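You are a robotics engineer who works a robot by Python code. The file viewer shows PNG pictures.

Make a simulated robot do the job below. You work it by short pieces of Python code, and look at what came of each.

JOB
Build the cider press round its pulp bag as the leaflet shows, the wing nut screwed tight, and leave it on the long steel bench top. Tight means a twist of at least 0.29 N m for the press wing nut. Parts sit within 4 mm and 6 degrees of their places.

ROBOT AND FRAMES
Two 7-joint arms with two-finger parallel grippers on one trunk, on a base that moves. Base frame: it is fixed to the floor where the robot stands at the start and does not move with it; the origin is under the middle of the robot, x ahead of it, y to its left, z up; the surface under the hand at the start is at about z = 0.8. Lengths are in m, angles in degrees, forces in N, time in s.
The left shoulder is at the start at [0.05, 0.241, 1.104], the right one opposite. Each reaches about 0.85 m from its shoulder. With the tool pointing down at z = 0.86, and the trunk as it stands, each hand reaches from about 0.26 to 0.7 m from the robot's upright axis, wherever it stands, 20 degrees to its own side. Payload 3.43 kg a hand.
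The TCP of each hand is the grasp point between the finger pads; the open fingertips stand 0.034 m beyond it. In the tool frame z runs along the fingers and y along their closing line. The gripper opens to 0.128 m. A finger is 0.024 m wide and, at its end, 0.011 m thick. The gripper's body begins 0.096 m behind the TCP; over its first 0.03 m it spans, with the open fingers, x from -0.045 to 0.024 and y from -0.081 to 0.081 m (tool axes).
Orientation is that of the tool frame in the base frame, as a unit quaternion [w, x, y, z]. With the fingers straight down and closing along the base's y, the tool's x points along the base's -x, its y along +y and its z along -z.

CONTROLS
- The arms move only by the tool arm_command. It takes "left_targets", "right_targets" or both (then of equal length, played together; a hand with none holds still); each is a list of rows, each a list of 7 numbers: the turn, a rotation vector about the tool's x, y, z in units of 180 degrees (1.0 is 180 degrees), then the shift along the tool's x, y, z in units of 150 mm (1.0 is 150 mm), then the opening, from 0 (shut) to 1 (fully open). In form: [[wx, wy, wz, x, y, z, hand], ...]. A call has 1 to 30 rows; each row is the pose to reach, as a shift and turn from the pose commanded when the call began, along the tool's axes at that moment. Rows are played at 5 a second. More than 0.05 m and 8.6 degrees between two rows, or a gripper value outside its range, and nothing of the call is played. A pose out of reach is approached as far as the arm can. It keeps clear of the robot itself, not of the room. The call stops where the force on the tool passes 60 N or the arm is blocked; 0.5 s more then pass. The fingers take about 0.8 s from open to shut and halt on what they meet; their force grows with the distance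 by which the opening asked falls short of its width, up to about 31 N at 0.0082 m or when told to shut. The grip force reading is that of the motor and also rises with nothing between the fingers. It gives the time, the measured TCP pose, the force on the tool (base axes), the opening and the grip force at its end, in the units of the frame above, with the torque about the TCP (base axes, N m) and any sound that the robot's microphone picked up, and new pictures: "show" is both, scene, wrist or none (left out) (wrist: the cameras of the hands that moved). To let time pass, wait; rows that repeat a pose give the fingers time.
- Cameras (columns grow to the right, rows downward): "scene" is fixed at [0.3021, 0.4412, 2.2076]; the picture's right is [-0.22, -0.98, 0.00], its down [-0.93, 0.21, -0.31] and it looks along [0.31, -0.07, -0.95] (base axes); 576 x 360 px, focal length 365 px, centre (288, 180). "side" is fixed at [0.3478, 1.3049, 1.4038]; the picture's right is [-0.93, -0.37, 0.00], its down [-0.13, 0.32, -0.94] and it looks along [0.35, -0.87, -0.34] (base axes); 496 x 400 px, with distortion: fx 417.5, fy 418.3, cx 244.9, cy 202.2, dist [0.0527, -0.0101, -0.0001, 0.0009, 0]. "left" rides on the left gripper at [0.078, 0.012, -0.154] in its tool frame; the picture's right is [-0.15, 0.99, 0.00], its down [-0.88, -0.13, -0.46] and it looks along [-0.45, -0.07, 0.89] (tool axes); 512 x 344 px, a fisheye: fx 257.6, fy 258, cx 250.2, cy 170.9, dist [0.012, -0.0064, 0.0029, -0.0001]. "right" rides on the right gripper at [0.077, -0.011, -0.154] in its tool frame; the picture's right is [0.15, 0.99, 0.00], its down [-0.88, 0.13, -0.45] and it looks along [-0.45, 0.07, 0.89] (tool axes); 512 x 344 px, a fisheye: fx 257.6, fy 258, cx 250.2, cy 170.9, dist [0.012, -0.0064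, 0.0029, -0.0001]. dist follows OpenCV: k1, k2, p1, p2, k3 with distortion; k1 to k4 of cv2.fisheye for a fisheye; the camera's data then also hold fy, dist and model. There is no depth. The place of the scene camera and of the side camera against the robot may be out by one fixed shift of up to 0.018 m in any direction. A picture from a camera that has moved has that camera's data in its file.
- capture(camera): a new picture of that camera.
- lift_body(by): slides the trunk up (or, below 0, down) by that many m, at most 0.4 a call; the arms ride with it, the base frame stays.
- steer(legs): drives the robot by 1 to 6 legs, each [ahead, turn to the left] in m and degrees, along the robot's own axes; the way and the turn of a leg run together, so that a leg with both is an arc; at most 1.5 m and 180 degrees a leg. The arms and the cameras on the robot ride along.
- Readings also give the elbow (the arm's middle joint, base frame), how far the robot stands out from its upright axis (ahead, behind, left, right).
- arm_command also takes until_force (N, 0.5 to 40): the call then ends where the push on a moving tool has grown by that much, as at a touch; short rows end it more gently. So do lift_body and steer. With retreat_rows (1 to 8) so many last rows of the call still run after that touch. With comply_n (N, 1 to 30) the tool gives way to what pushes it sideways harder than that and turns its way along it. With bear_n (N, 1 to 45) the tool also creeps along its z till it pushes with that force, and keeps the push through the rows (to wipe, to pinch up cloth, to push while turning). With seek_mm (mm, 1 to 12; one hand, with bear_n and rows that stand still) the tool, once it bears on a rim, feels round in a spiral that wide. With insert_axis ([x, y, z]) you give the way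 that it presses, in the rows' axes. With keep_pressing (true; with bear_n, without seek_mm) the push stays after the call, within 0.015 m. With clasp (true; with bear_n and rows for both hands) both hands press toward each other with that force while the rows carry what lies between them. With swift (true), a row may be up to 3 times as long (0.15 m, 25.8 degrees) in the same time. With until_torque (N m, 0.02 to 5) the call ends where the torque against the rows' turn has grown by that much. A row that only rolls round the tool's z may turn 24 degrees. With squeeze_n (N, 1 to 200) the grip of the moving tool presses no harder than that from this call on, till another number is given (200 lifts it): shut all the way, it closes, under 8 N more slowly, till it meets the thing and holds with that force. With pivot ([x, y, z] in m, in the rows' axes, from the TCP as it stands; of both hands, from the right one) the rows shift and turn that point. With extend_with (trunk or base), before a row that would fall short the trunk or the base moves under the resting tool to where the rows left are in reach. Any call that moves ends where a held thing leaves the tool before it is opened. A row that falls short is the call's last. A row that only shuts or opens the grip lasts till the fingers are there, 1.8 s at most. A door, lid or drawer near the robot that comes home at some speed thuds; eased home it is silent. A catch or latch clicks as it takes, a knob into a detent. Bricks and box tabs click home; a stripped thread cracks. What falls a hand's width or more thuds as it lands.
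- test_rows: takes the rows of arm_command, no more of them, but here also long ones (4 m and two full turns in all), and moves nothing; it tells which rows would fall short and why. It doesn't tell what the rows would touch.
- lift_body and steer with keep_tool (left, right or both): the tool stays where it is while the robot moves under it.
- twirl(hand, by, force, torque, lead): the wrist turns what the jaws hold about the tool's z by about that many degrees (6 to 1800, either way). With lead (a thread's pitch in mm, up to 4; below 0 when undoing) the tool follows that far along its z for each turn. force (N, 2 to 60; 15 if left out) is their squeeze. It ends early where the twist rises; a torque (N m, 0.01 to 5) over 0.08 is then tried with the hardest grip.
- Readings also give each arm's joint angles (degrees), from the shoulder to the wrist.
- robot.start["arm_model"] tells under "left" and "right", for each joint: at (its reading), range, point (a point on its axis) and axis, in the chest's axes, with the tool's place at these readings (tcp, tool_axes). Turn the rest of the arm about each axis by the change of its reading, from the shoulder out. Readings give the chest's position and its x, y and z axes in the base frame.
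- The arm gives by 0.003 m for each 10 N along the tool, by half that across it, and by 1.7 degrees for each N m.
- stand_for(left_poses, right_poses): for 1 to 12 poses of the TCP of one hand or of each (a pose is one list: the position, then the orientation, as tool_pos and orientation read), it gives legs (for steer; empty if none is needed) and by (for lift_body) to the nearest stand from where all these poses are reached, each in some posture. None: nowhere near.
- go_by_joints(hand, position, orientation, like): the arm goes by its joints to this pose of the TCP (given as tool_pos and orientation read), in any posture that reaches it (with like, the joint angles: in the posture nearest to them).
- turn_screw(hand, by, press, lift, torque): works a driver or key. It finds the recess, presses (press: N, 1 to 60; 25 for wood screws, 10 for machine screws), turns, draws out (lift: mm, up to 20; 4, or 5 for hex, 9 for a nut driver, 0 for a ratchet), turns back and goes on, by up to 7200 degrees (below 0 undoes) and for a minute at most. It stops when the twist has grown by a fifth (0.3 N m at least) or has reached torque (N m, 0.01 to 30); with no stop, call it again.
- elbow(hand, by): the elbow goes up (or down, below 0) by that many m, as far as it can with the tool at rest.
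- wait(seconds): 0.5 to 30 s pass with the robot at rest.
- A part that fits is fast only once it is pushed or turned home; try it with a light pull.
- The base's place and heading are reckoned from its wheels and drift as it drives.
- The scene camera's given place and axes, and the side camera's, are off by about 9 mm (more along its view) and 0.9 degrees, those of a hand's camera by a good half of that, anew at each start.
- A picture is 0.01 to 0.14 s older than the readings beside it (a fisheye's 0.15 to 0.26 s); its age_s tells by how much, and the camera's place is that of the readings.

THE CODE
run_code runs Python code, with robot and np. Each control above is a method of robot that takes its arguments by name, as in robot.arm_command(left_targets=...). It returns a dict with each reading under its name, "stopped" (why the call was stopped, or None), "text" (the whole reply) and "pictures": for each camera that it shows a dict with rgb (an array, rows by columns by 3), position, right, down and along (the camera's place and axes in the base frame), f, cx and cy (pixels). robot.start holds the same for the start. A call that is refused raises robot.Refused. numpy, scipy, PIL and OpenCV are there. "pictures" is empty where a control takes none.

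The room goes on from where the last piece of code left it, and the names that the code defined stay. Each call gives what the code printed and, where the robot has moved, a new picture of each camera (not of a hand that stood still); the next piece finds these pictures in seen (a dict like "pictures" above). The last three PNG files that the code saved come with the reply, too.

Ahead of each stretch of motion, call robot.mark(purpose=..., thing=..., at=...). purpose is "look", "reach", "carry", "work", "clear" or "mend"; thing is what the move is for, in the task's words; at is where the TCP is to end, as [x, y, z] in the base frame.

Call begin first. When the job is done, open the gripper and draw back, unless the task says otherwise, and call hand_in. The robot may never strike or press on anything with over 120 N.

Request:
begin()

```text
The code runs in /workdir/runs/start0.
t: 0.0
left_tool_pos: [0.4738, 0.2897, 1.111]
left_orientation: [0.0, -0.001, 1.0, -0.001]
left_wrist_force: [0.2, -0.9, 0.8]
left_torque: [-0.01, 0.04, 0.02]
left_gripper_width: 0.128
left_finger_force: 0.0
left_joint angles: [123.7, 45.2, -96.2, 80.8, 111.3, -111.1, 38.5]
left_elbow: [0.2458, 0.4443, 1.2307]
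right_tool_pos: [0.486, -0.1243, 1.082]
right_orientation: [0.001, 0.0, 1.0, 0.001]
right_wrist_force: [-1.3, -0.2, 0.6]
right_torque: [0.01, 0.0, -0.01]
right_gripper_width: 0.1282
right_finger_force: 0.0
right_joint angles: [107.8, 24.0, -76.7, 77.9, -77.3, 113.0, -121.5]
right_elbow: [0.3261, -0.3498, 1.1977]
trunk travel left (down, up): [-0.275, 0.126]
robot x, y, heading: [0.0015, 0.0009, -0.1]
stands out: [0.533, 0.28, 0.511, 0.418]
chest position: [0.0002, -0.0001, 1.1035]
chest axes: [[1.0, 0.0, 0.0], [0.0, 1.0, 0.0], [0.0, 0.0, 1.0]]
at 0 s; pictures: scene, right, left, side
```

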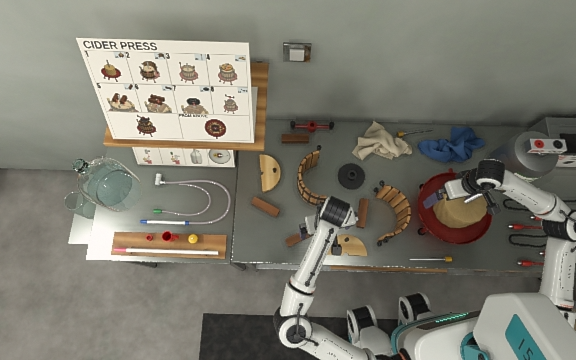

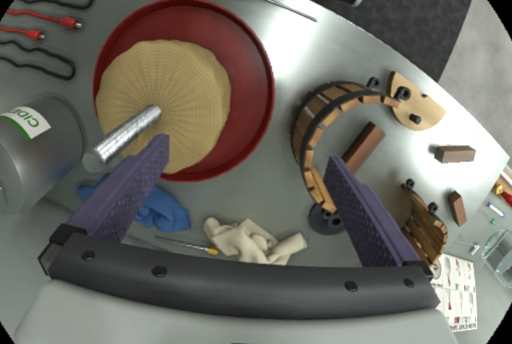

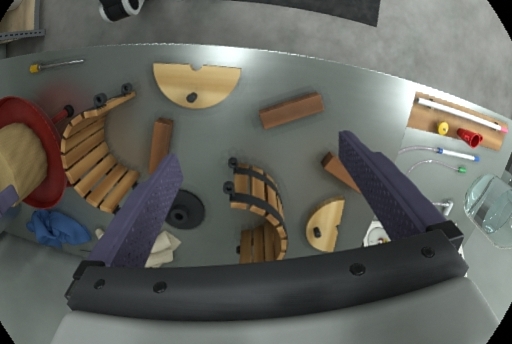

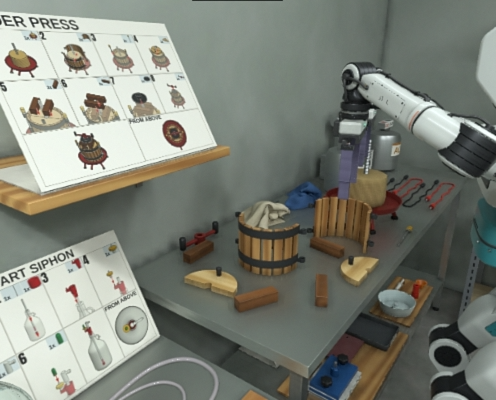

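```python
import cv2, os
from PIL import Image
print(os.getcwd(), os.listdir('.'))
st=robot.start
print({k:(v if k not in('pictures','text') else '...') for k,v in st.items()})
for k,p in st['pictures'].items():
    print(k,{a:(b if a!='rgb' else b.shape) for a,b in p.items()})
def crop(p,box,s,name):
    a=p['rgb'] if isinstance(p,dict) else p
    x0,y0,x1,y1=box
    im=Image.fromarray(a[y0:y1,x0:x1]).resize(((x1-x0)*s,(y1-y0)*s),Image.LANCZOS)
    im.save(name)
P=st['pictures']
crop(P['scene'],(70,30,270,150),7,'a.png')
crop(P['side'],(0,10,230,200),6,'b.png')
crop(P['scene'],(230,100,530,280),5,'c.png')
```

```text
/workdir/runs/start0 ['now.json', '.link', '.new', '.mark', '.shown', 'printed.txt', 'pics']
{'stopped': None, 'text': '...', 't': 0.0, 'left_tool_pos': [0.4738, 0.2897, 1.111], 'left_orientation': [0.0, -0.001, 1.0, -0.001], 'left_wrist_force': [0.2, -0.9, 0.8], 'left_torque': [-0.01, 0.04, 0.02], 'left_gripper_width': 0.128, 'left_finger_force': 0.0, 'left_joint angles': [123.7, 45.2, -96.2, 80.8, 111.3, -111.1, 38.5], 'left_elbow': [0.2458, 0.4443, 1.2307], 'right_tool_pos': [0.486, -0.1243, 1.082], 'right_orientation': [0.001, 0.0, 1.0, 0.001], 'right_wrist_force': [-1.3, -0.2, 0.6], 'right_torque': [0.01, 0.0, -0.01], 'right_gripper_width': 0.1282, 'right_finger_force': 0.0, 'right_joint angles': [107.8, 24.0, -76.7, 77.9, -77.3, 113.0, -121.5], 'right_elbow': [0.3261, -0.3498, 1.1977], 'trunk travel left (down, up)': [-0.275, 0.126], 'robot x, y, heading': [0.0015, 0.0009, -0.1], 'stands out': [0.533, 0.28, 0.511, 0.418], 'chest position': [0.0002, -0.0001, 1.1035], 'chest axes': [[1.0, 0.0, 0.0], [0.0, 1.0, 0.0], [0.0, 0.0, 1.0]], 'pictures': '...', 'arm_model': {'left': {'at': [123.69, 45.15, -96.17, 80.78, 111.29, -111.07, 38.5], 'range': [[-66.0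, 170.0], [-23.0, 147.0], [-147.0, 147.0], [2.0, 144.0], [-164.0, 164.0], [-115.0, 115.0], [-172.0, 172.0]], 'point': [[0.05, 0.1767, 0.0], [0.05, 0.2411, 0.0], [0.1046, 0.3071, 0.0364], [0.2448, 0.4469, 0.1273], [0.3246, 0.4076, 0.1687], [0.4739, 0.2897, 0.2422], [0.4739, 0.2896, 0.1872]], 'axis': [[0.0, -1.0, 0.0], [-0.5547, 0.0, 0.832], [-0.5867, -0.709, -0.3912], [0.4881, 0.0758, -0.8695], [-0.7318, 0.5784, -0.3604], [-0.6204, -0.7843, 0.001], [-0.0001, 0.0014, 1.0]], 'slides': [False, False, False, False, False, False, False], 'tcp': [0.4739, 0.2893, 0.0062], 'tool_axes': [[-1.0, -0.0027, -0.0001], [-0.0027, 1.0, -0.0014], [0.0001, -0.0014, -1.0]]}, 'right': {'at': [107.81, 23.97, -76.66, 77.94, -77.33, 112.97, -121.47], 'range': [[-66.0, 170.0], [-23.0, 147.0], [-147.0, 147.0], [2.0, 144.0], [-164.0, 164.0], [-115.0, 115.0], [-172.0, 172.0]], 'point': [[0.05, -0.1768, 0.0], [0.05, -0.2412, 0.0], [0.1309, -0.2789, 0.026], [0.3258, -0.3493, 0.0934], [0.3877, -0.2857, 0.1351], [0.4858, -0.1256, 0.2149], [0.4858, -0.1256, 0.1599]], 'axis': [[0.0, -1.0, 0.0], [0.3058, 0.0, -0.9521], [0.87, -0.4063, 0.2794], [-0.3869, -0.2109, 0.8977], [0.4808, 0.7845, 0.3915], [-0.8525, 0.5226, -0.0003], [0.0009, 0.001, -1.0]], 'slides': [False, False, False, False, False, False, False], 'tcp': [0.486, -0.1254, -0.0211], 'tool_axes': [[-1.0, 0.0007, -0.0009], [0.0007, 1.0, 0.001], [0.0009, 0.001, -1.0]]}}}
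scene {'position': array([0.3021, 0.4412, 2.2076]), 'right': array([-0.2189, -0.9758,  0.    ]), 'down': array([-0.9265,  0.2078, -0.3138]), 'along': array([ 0.3062, -0.0687, -0.9495]), 'f': 365.4, 'cx': 288.0, 'cy': 180.0, 'age_s': 0.021, 'rgb': (360, 576, 3)}
right {'position': array([ 0.4085, -0.1363,  1.2372]), 'right': array([-1.465e-01,  9.892e-01,  6.000e-04]), 'down': array([0.88  , 0.1301, 0.4569]), 'along': array([ 0.4519,  0.0674, -0.8895]), 'f': 257.6, 'cx': 250.2, 'cy': 170.9, 'fy': 258.0, 'dist': array([ 0.012 , -0.0064,  0.0029, -0.0001]), 'model': 'fisheye', 'age_s': 0.217, 'rgb': (344, 512, 3)}
left {'position': array([0.3963, 0.3017, 1.2643]), 'right': array([ 0.1452,  0.9894, -0.0032]), 'down': array([ 0.8806, -0.1277,  0.4563]), 'along': array([ 0.451 , -0.0691, -0.8899]), 'f': 257.6, 'cx': 250.2, 'cy': 170.9, 'fy': 258.0, 'dist': array([ 0.012 , -0.0064,  0.0029, -0.0001]), 'model': 'fisheye', 'age_s': 0.205, 'rgb': (344, 512, 3)}
side {'position': array([0.3478, 1.3049, 1.4038]), 'right': array([-0.9274, -0.3742,  0.    ]), 'down': array([-0.1282,  0.3177, -0.9395]), 'along': array([ 0.3515, -0.8712, -0.3426]), 'f': 417.5, 'cx': 244.9, 'cy': 202.2, 'fy': 418.3, 'dist': array([ 0.0527, -0.0101, -0.0001,  0.0009,  0.    ]), 'model': 'radial', 'age_s': 0.048, 'rgb': (400, 496, 3)}
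at 0 s; pictures: a.png, b.png, c.png
```

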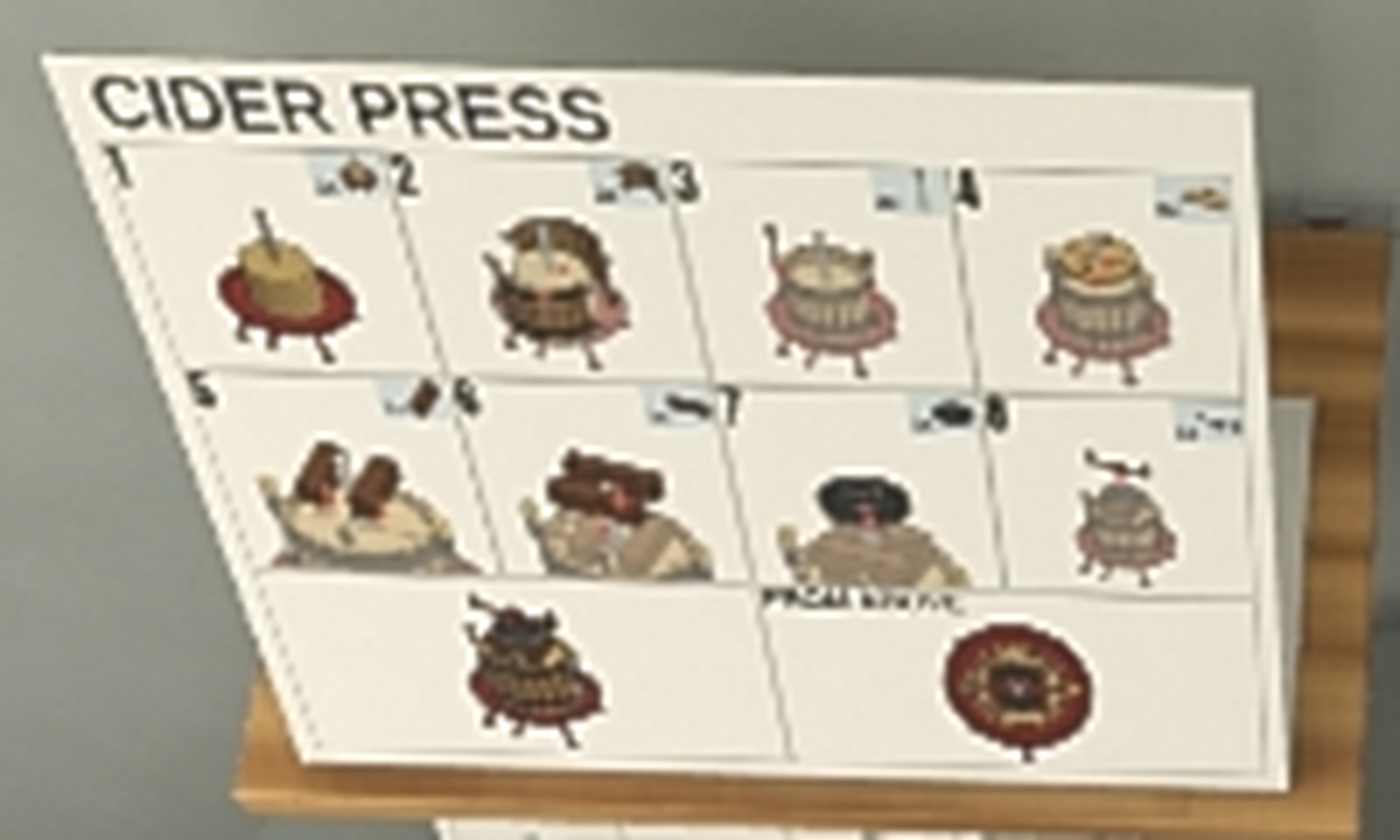

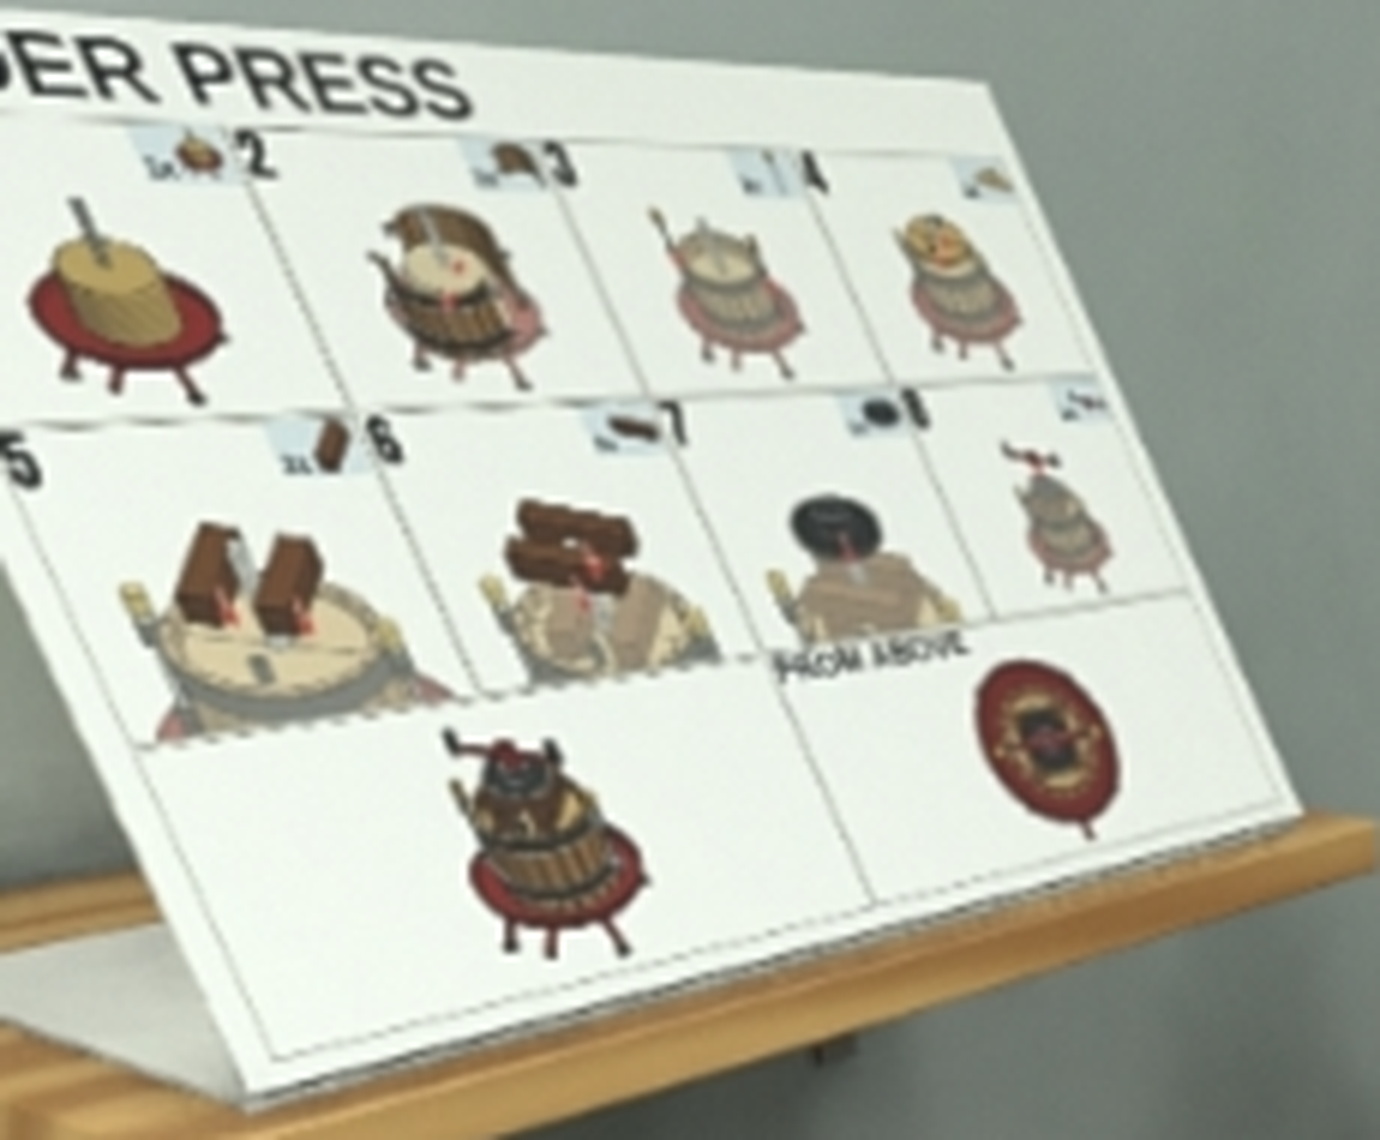

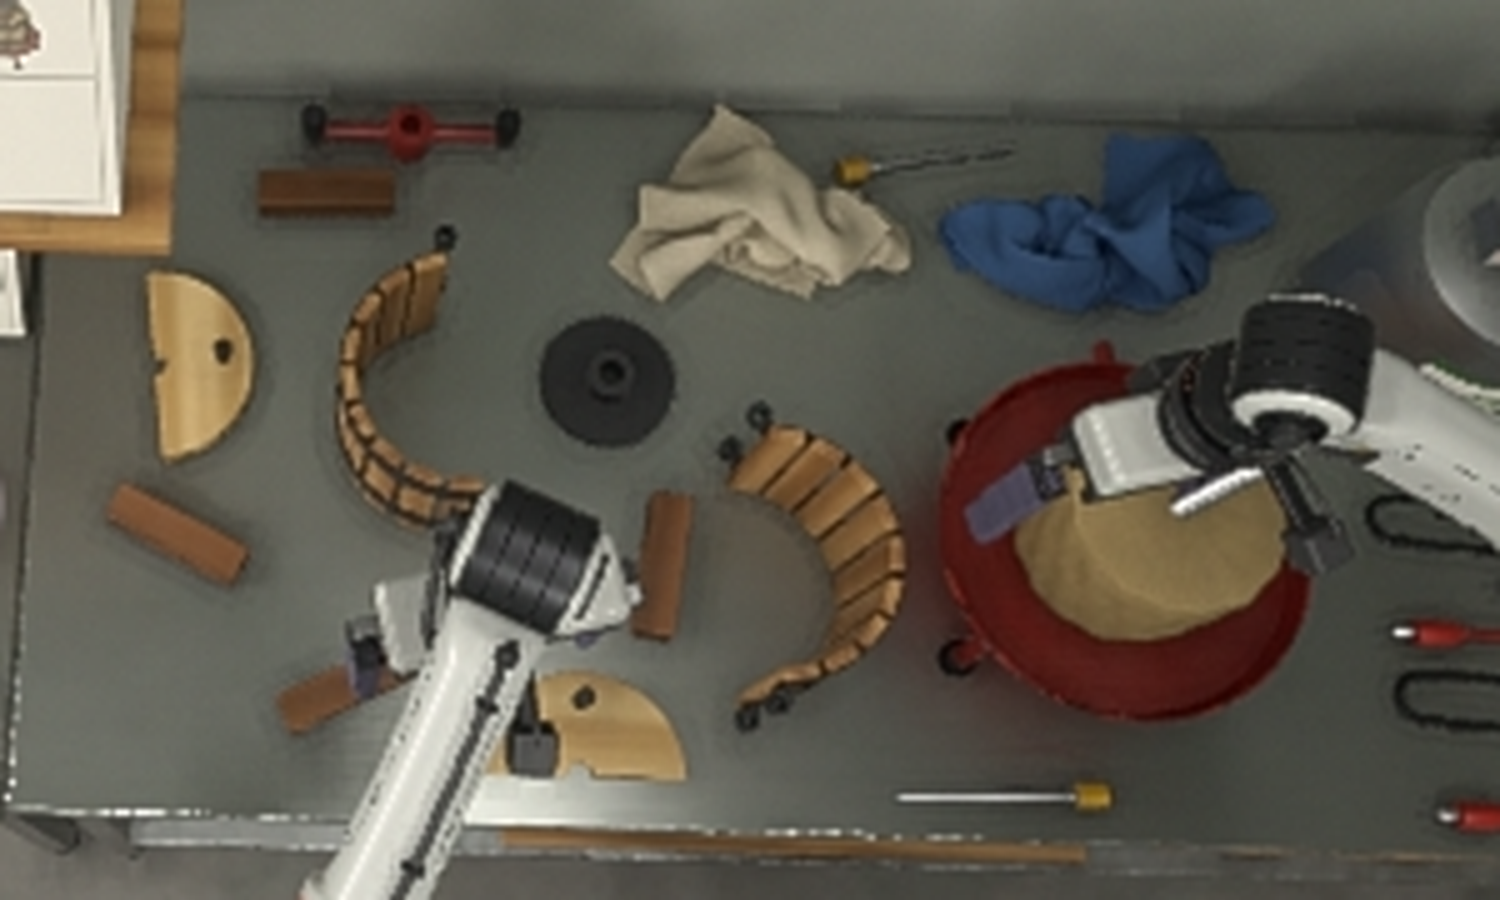

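```python
def cap(cam,n=1):
    acc=None
    for i in range(n):
        r=robot.capture(camera=cam)
        p=r['pictures'][cam]
        acc=p['rgb'].astype(float) if acc is None else acc+p['rgb']
    q=dict(p); q['rgb']=np.clip(acc/n+.5,0,255).astype(np.uint8)
    return q
S0={c:cap(c,8) for c in ['scene','side','left','right']}
crop(S0['left'],(0,0,512,344),3,'a.png')
crop(S0['right'],(0,0,512,344),3,'b.png')
crop(S0['side'],(160,120,460,330),5,'c.png')
print(robot.capture(camera='scene')['text'])
```

```text
taken
at 0 s; pictures: a.png, b.png, c.png
```

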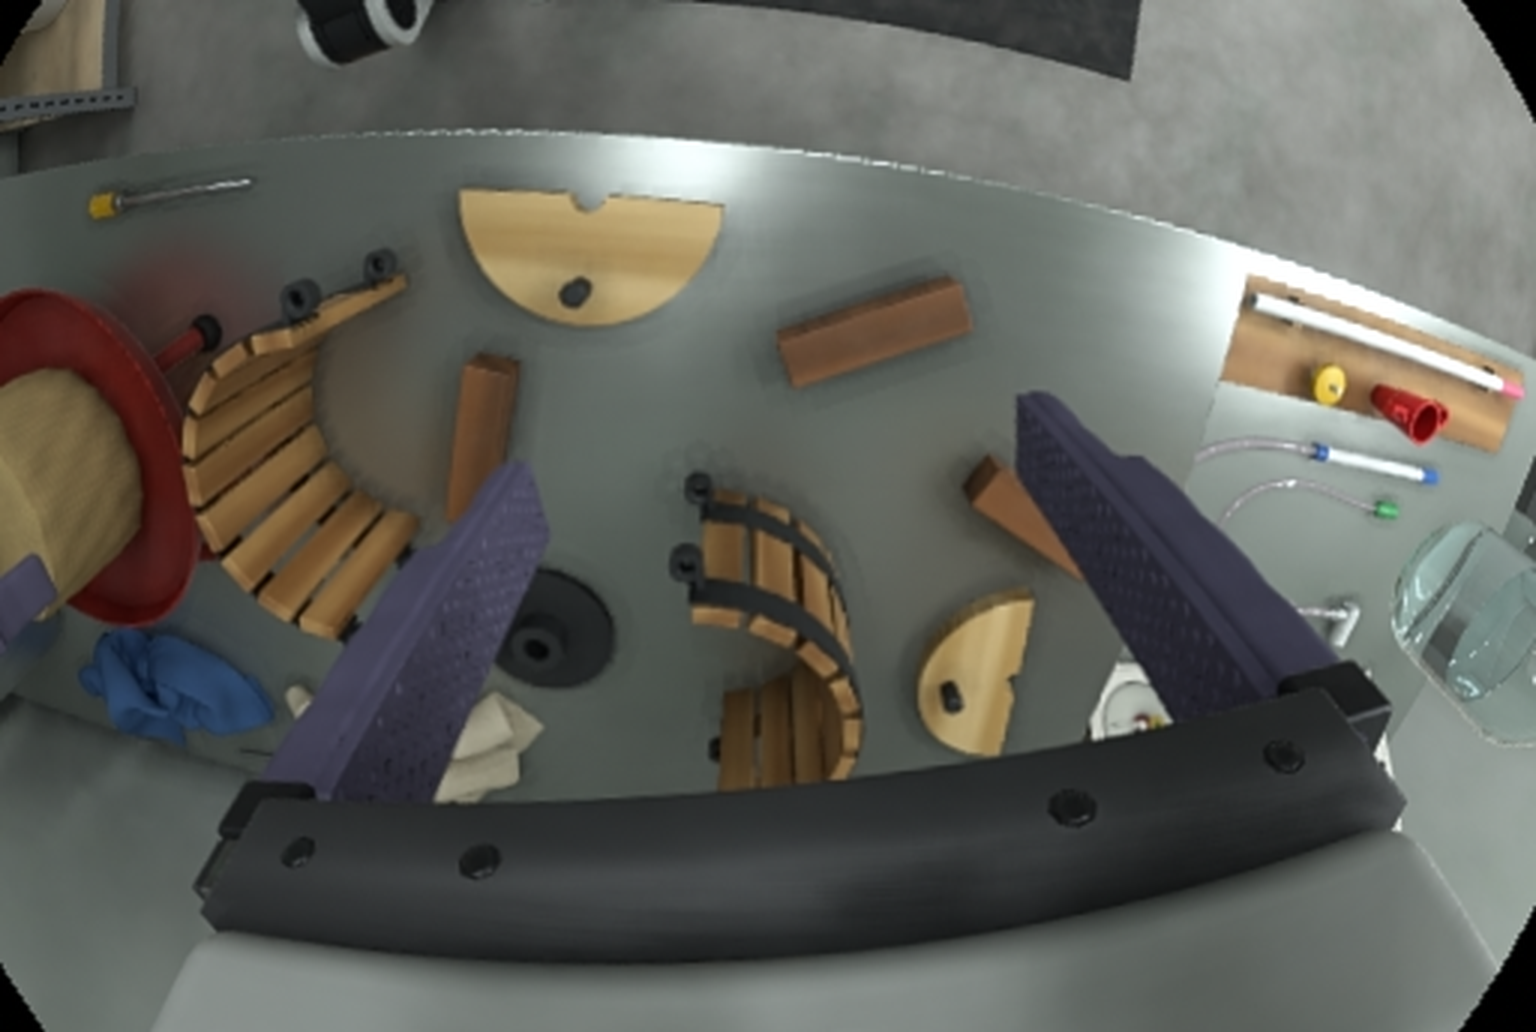

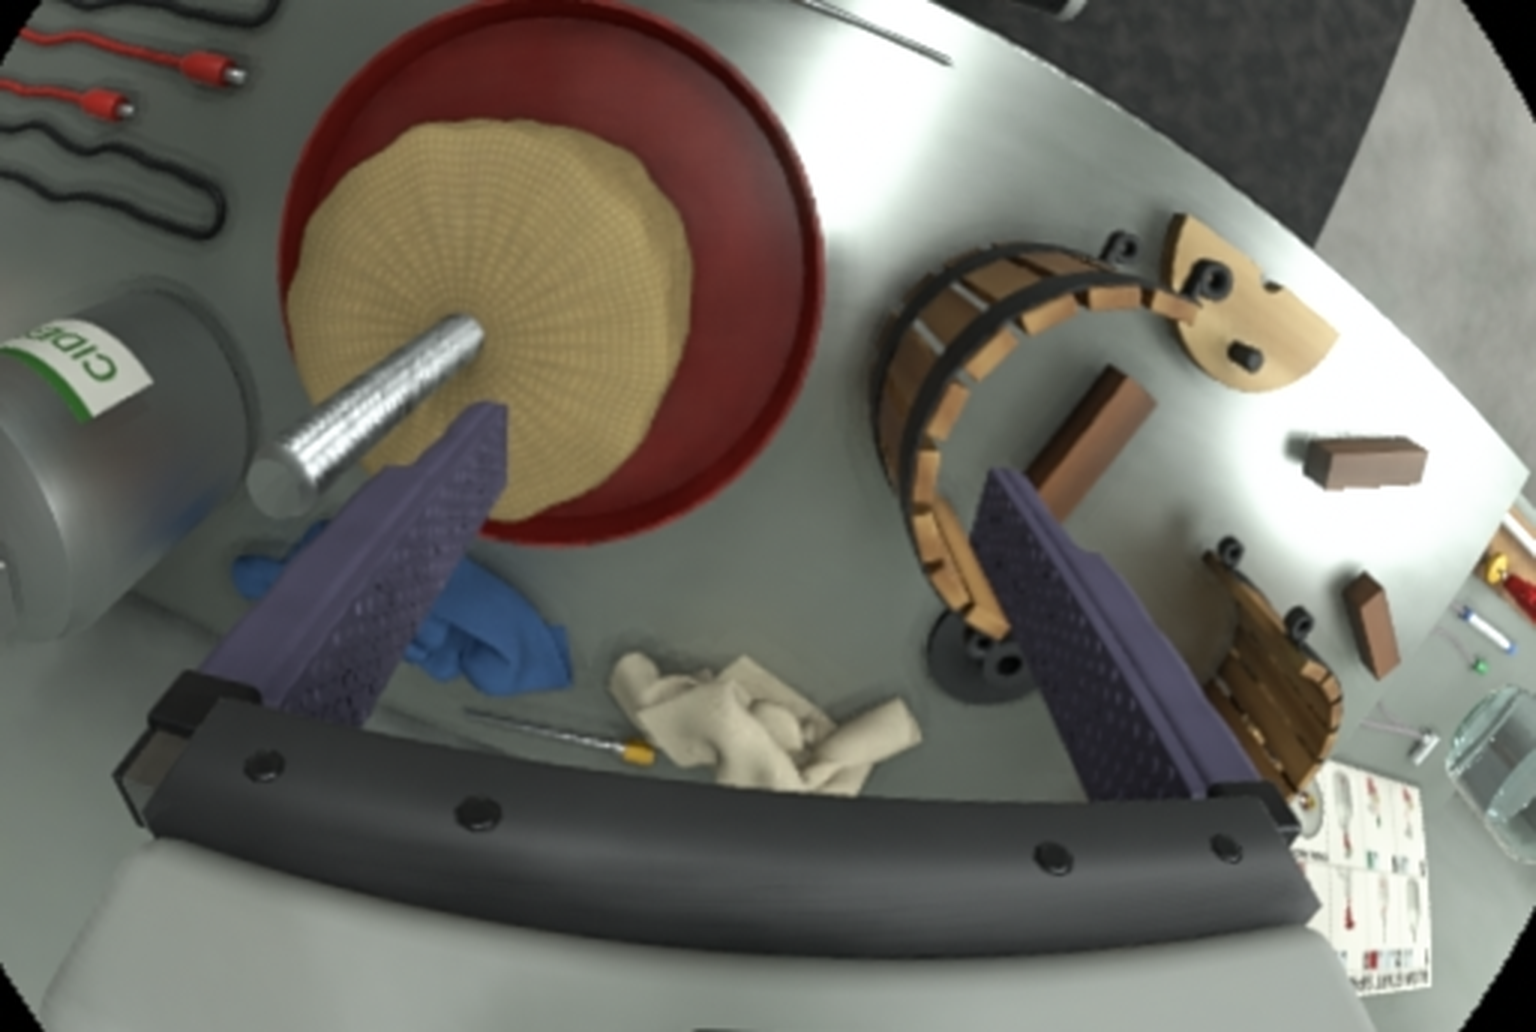

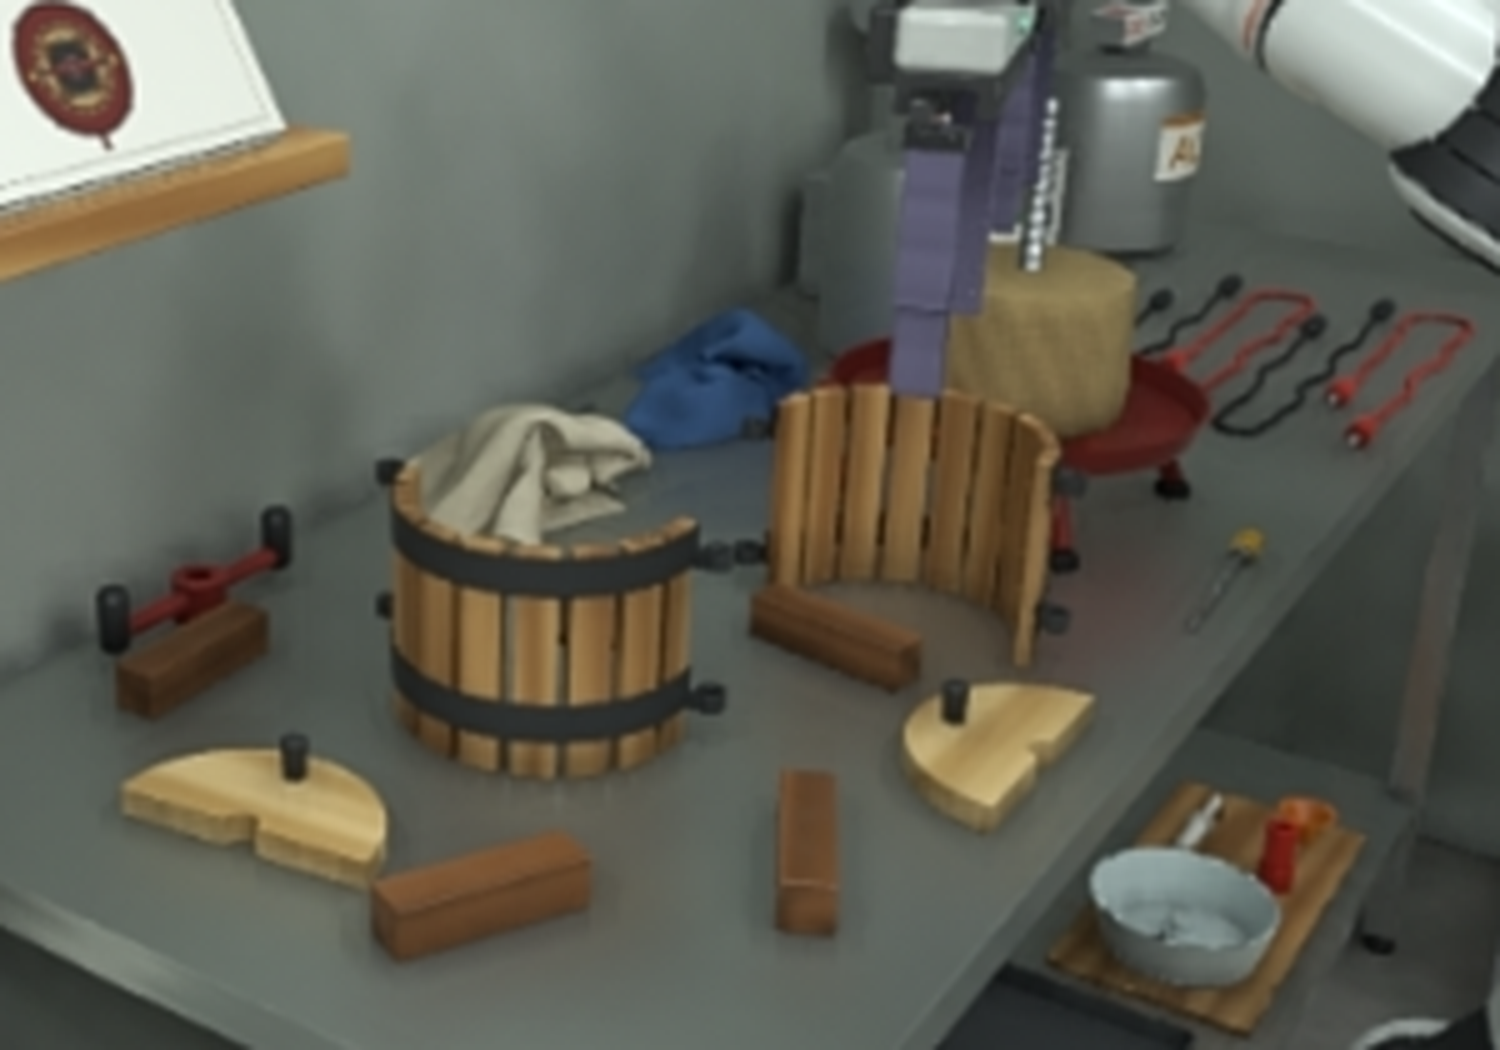

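```python
from scipy.spatial.transform import Rotation as Rot
from scipy.optimize import least_squares
def camR(p): 
    M=np.array([p['right'],p['down'],p['along']],float)
    u,s,vt=np.linalg.svd(M); return u@vt
def ray(p,uv):
    uv=np.atleast_2d(np.array(uv,float))
    K=np.array([[p['f'],0,p['cx']],[0,p.get('fy',p['f']),p['cy']],[0,0,1.]])
    m=p.get('model')
    if m=='fisheye':
        x=(uv[:,0]-p['cx'])/p['f']; y=(uv[:,1]-p['cy'])/p['fy']
        td=np.hypot(x,y); k=p['dist']; t=td.copy()
        for _ in range(20):
            t=td/(1+k[0]*t**2+k[1]*t**4+k[2]*t**6+k[3]*t**8)
        s=np.sin(t)/np.maximum(td,1e-9)
        d=np.c_[x*s,y*s,np.cos(t)]
    elif m=='radial':
        n=cv2.undistortPoints(uv.reshape(-1,1,2),K,np.array(p['dist'])).reshape(-1,2)
        d=np.c_[n,np.ones(len(n))]
    else:
        d=np.c_[(uv[:,0]-p['cx'])/p['f'],(uv[:,1]-p['cy'])/p['f'],np.ones(len(uv))]
    d=d@camR(p); d/=np.linalg.norm(d,axis=1,keepdims=True)
    return d
def proj(p,X):
    X=np.atleast_2d(np.array(X,float))
    c=(X-np.array(p['position']))@camR(p).T
    m=p.get('model'); fy=p.get('fy',p['f'])
    if m=='fisheye':
        r=np.hypot(c[:,0],c[:,1]); t=np.arctan2(r,c[:,2]); k=p['dist']
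        td=t*(1+k[0]*t**2+k[1]*t**4+k[2]*t**6+k[3]*t**8); s=td/np.maximum(r,1e-12)
        x=c[:,0]*s;y=c[:,1]*s
    else:
        x=c[:,0]/c[:,2];y=c[:,1]/c[:,2]
        if m=='radial':
            k=p['dist']; r2=x*x+y*y; f=1+k[0]*r2+k[1]*r2**2+k[4]*r2**3
            x,y=x*f+2*k[2]*x*y+k[3]*(r2+2*x*x), y*f+k[2]*(r2+2*y*y)+2*k[3]*x*y
    return np.c_[p['cx']+p['f']*x,p['cy']+fy*y]
def onz(p,uv,z):
    d=ray(p,uv); o=np.array(p['position']); t=(z-o[2])/d[:,2]
    return o+d*t[:,None]
def tri(obs):
    A=np.zeros((3,3));b=np.zeros(3)
    for p,uv in obs:
        d=ray(p,uv)[0];o=np.array(p['position']);M=np.eye(3)-np.outer(d,d);A+=M;b+=M@o
    X=np.linalg.solve(A,b)
    return X,[np.round(proj(p,X)[0]-uv,1) for p,uv in obs]
def c2p(xy,box,s): return np.array([box[0]+(xy[0]+.5)/s-.5, box[1]+(xy[1]+.5)/s-.5])
sc,sd=S0['scene'],S0['side']
b1=(70,30);b2=(0,10)
TR,e=tri([(sc,c2p((1253,90),b1,7)),(sd,c2p((988,83),b2,6))]);print(TR,e)
BR,e=tri([(sc,c2p((1290,790),b1,7)),(sd,c2p((1304,812),b2,6))]);print(BR,e)
BL,e=tri([(sc,c2p((303,762),b1,7)),(sd,c2p((248,1092),b2,6))]);print(BL,e)
print(np.linalg.norm(BR-BL),np.linalg.norm(TR-BR))
W=1600;H=int(W*np.linalg.norm(TR-BR)/np.linalg.norm(BR-BL))
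u,v=np.meshgrid(np.linspace(0,1,W),np.linspace(1,0,H))
X=BL+u.reshape(-1,1)*(BR-BL)+v.reshape(-1,1)*(TR-BR)
for p,n in((sc,'a.png'),(sd,'b.png')):
    m=proj(p,X).reshape(H,W,2).astype(np.float32)
    Image.fromarray(cv2.remap(p['rgb'],m[...,0],m[...,1],cv2.INTER_LANCZOS4)).save(n)
```

```text
[0.9125526  0.40292719 1.45753175] [array([0.4, 0.5]), array([-0.6, -0.4])]
[0.76655788 0.44222087 1.19640066] [array([0.1, 0.2]), array([-0.3, -0.1])]
[0.86985717 0.85376875 1.19859419] [array([0.7, 0.6]), array([-1.7, -0.8])]
0.4243197096879042 0.3017414431663745
at 0 s; pictures: a.png, b.png
```

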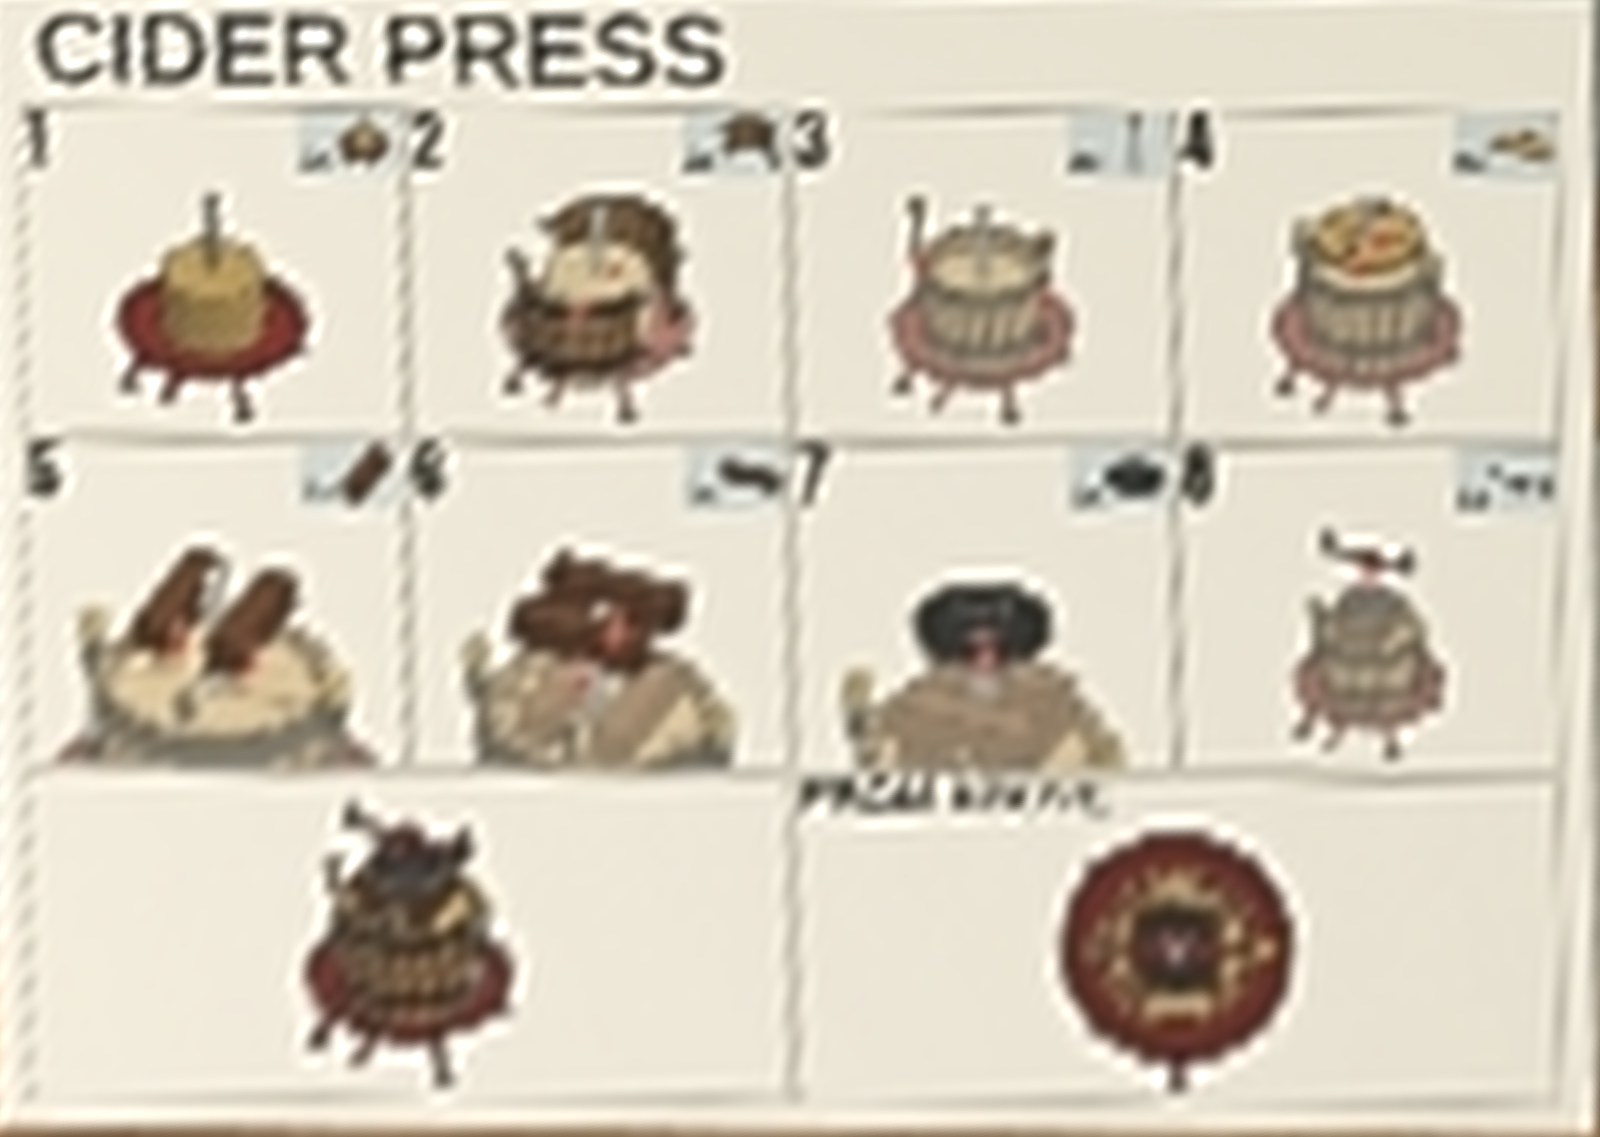

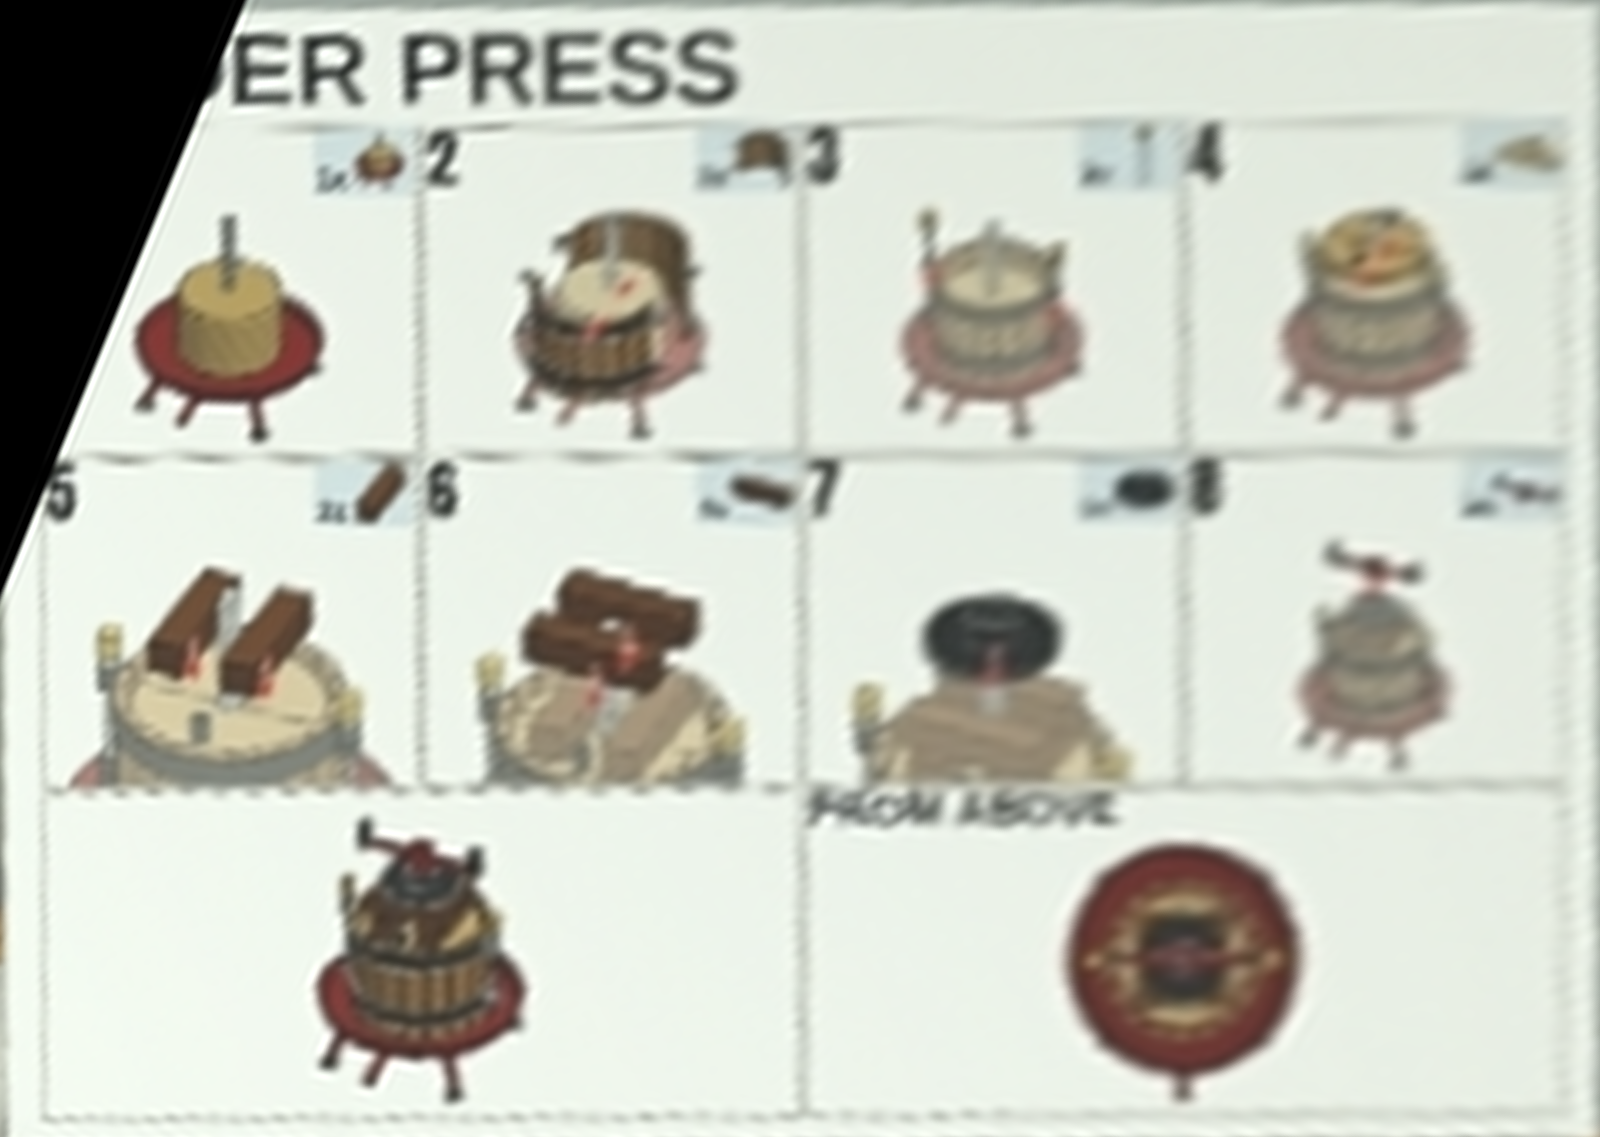

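```python
np.set_printoptions(precision=4,suppress=True,linewidth=160)
L0,R0=S0['left'],S0['right']
bs=(230,100);bd=(160,120);z0=(0,0)
def T(name,**k):
    obs=[]
    for c,xy in k.items():
        p,b,s={'sc':(sc,bs,5),'sd':(sd,bd,5),'L':(L0,z0,3),'R':(R0,z0,3)}[c]
        obs.append((p,c2p(xy,b,s)))
    X,e=tri(obs);print(name,X,e);return X
T('pinA head',sc=(1093,796),sd=(1247,543),L=(103,205))
T('pinA tip',sc=(897,797),sd=(1187,628),L=(254,181),R=(951,62))
T('pinB head',sc=(852,170),R=(639,753))
T('pinB tip',sc=(1015,151),R=(467,710))
T('plate1 knob top',sc=(585,693),sd=(955,686),L=(573,295),R=(1250,360))
T('plate2 knob top',sc=(222,347),sd=(293,741),L=(953,702))
T('plate1 corner',sc=(686,779),sd=(1095,692),L=(459,189),R=(1187,215))
T('disc hub',sc=(611,372),L=(537,650))
T('nut',sc=(410,122),sd=(198,575))
T('nut knobL',sc=(313,113),sd=(113,592))
T('nut knobR',sc=(508,118),sd=(276,513))
T('foot1',sc=(955,657),sd=(1063,558),L=(205,330))
T('rod base',sd=(1032,268),R=(462,337),sc=(1180,510))
T('eyeR near top',sc=(778,703),sd=(1070,478),L=(298,296),R=(1212,277))
T('eyeR near low',sc=(747,716),sd=(1053,612),L=(379,264),R=(1122,245))
T('eyeR far top',sc=(759,413),sd=(756,423),R=(1008,662))
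T('eyeR far low',sc=(730,449),sd=(747,548),R=(982,640))
T('eyeL near top',sd=(715,550),L=(685,563),R=(1300,622))
T('eyeL near low',sd=(708,692),L=(698,487),R=(1230,549))
T('eyeL far top',sc=(445,236),sd=(388,464))
def ortho(p,z,xr,yr,res,name=None,grid=0.05):
    # picture: up = +x, left = +y
    xs=np.arange(xr[1],xr[0],-res);ys=np.arange(yr[1],yr[0],-res)
    Y,X=np.meshgrid(ys,xs)
    m=proj(p,np.c_[X.ravel(),Y.ravel(),np.full(X.size,z)]).reshape(*X.shape,2).astype(np.float32)
    im=cv2.remap(p['rgb'],m[...,0],m[...,1],cv2.INTER_CUBIC)
    if grid:
        ov=im.copy()
        for x in np.arange(np.ceil(xr[0]/grid)*grid,xr[1],grid):
            r=int(round((xr[1]-x)/res));cv2.line(ov,(0,r),(im.shape[1],r),(0,255,255),1)
        for y in np.arange(np.ceil(yr[0]/grid)*grid,yr[1],grid):
            c=int(round((yr[1]-y)/res));cv2.line(ov,(c,0),(c,im.shape[0]),(0,255,255),1)
        im=cv2.addWeighted(im,.75,ov,.25,0)
        for x in np.arange(np.ceil(xr[0]/grid)*grid,xr[1],grid):
            cv2.putText(im,'%.2f'%x,(2,int((xr[1]-x)/res)-2),0,.4,(255,255,0),1)
        for y in np.arange(np.ceil(yr[0]/grid)*grid,yr[1],grid):
            cv2.putText(im,'%.2f'%y,(int((yr[1]-y)/res)+2,12),0,.4,(255,255,0),1)
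    if name: Image.fromarray(im).save(name)
    return im
ortho(sc,0.8,(0.15,1.1),(-0.65,0.75),0.001,'a.png');
```

```text
pinA head [ 0.3152 -0.1759  0.8074] [array([-1.1,  0.6]), array([1.9, 0.8]), array([-1.4,  4.1])]
pinA tip [ 0.3449 -0.0346  0.799 ] [array([-0.9,  1.2]), array([2.4, 0.9]), array([-2.4,  4.1]), array([0.3, 2.6])]
pinB head [ 0.849  -0.1622  0.8079] [array([-0.5,  0.6]), array([-1.1,  0.8])]
pinB tip [ 0.8389 -0.3046  0.8001] [array([-0.9,  0.6]), array([-1.7,  0.7])]
plate1 knob top [0.4666 0.1824 0.8371] [array([-0.8,  1.5]), array([1.4, 1. ]), array([-2.9,  3.7]), array([0.1, 2.3])]
plate2 knob top [0.7957 0.39   0.8396] [array([-0.6,  1.3]), array([0.1, 0.8]), array([-1.5,  2.9])]
plate1 corner [0.3923 0.1212 0.8178] [array([-0.8,  0.9]), array([1.7, 1.2]), array([-3. ,  3.9]), array([0.8, 1.5])]
disc hub [0.726 0.081 0.797] [array([-0.5, -0.1]), array([-0.9, -0.2])]
nut [0.963  0.1907 0.83  ] [array([0.3, 0.5]), array([-0.7, -0.3])]
nut knobL [0.9797 0.2704 0.849 ] [array([0.2, 0.4]), array([-0.6, -0.2])]
nut knobR [0.9413 0.1142 0.8476] [array([0.2, 0.3]), array([-0.4, -0.1])]
foot1 [ 0.4352 -0.1118  0.8013] [array([-0.7,  1.5]), array([0.9, 0.9]), array([-1.6,  4.4])]
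rod base [ 0.4874 -0.2314  0.9772] [array([0.8, 0.2]), array([-1.5,  1.6]), array([-0.6, -0.2])]
eyeR near top [0.4216 0.0705 0.9319] [array([-0.9,  0.8]), array([2.1, 0.9]), array([-2.2,  4.1]), array([-0.6,  2.5])]
eyeR near low [0.4233 0.0698 0.8415] [array([-0.7,  1.5]), array([1.9, 1.2]), array([-2.8,  4.1]), array([0.1, 3. ])]
eyeR far top [0.6292 0.0247 0.9313] [array([-2.2,  0.8]), array([ 0.4, -1.7]), array([-3.9, -0.8])]
eyeR far low [0.6365 0.0343 0.8593] [array([-3.7, -2. ]), array([-1.8, -5.7]), array([ -1.9, -14.2])]
eyeL near top [0.5981 0.2348 0.92  ] [array([1.7, 1.7]), array([-0.7,  2.2]), array([0.4, 1.8])]
eyeL near low [0.5979 0.2342 0.829 ] [array([1.7, 2. ]), array([-1.4,  2.2]), array([0.9, 1.7])]
eyeL far top [0.8161 0.2074 0.9355] [array([-0., -0.]), array([0., 0.])]
at 0 s; pictures: a.png
```

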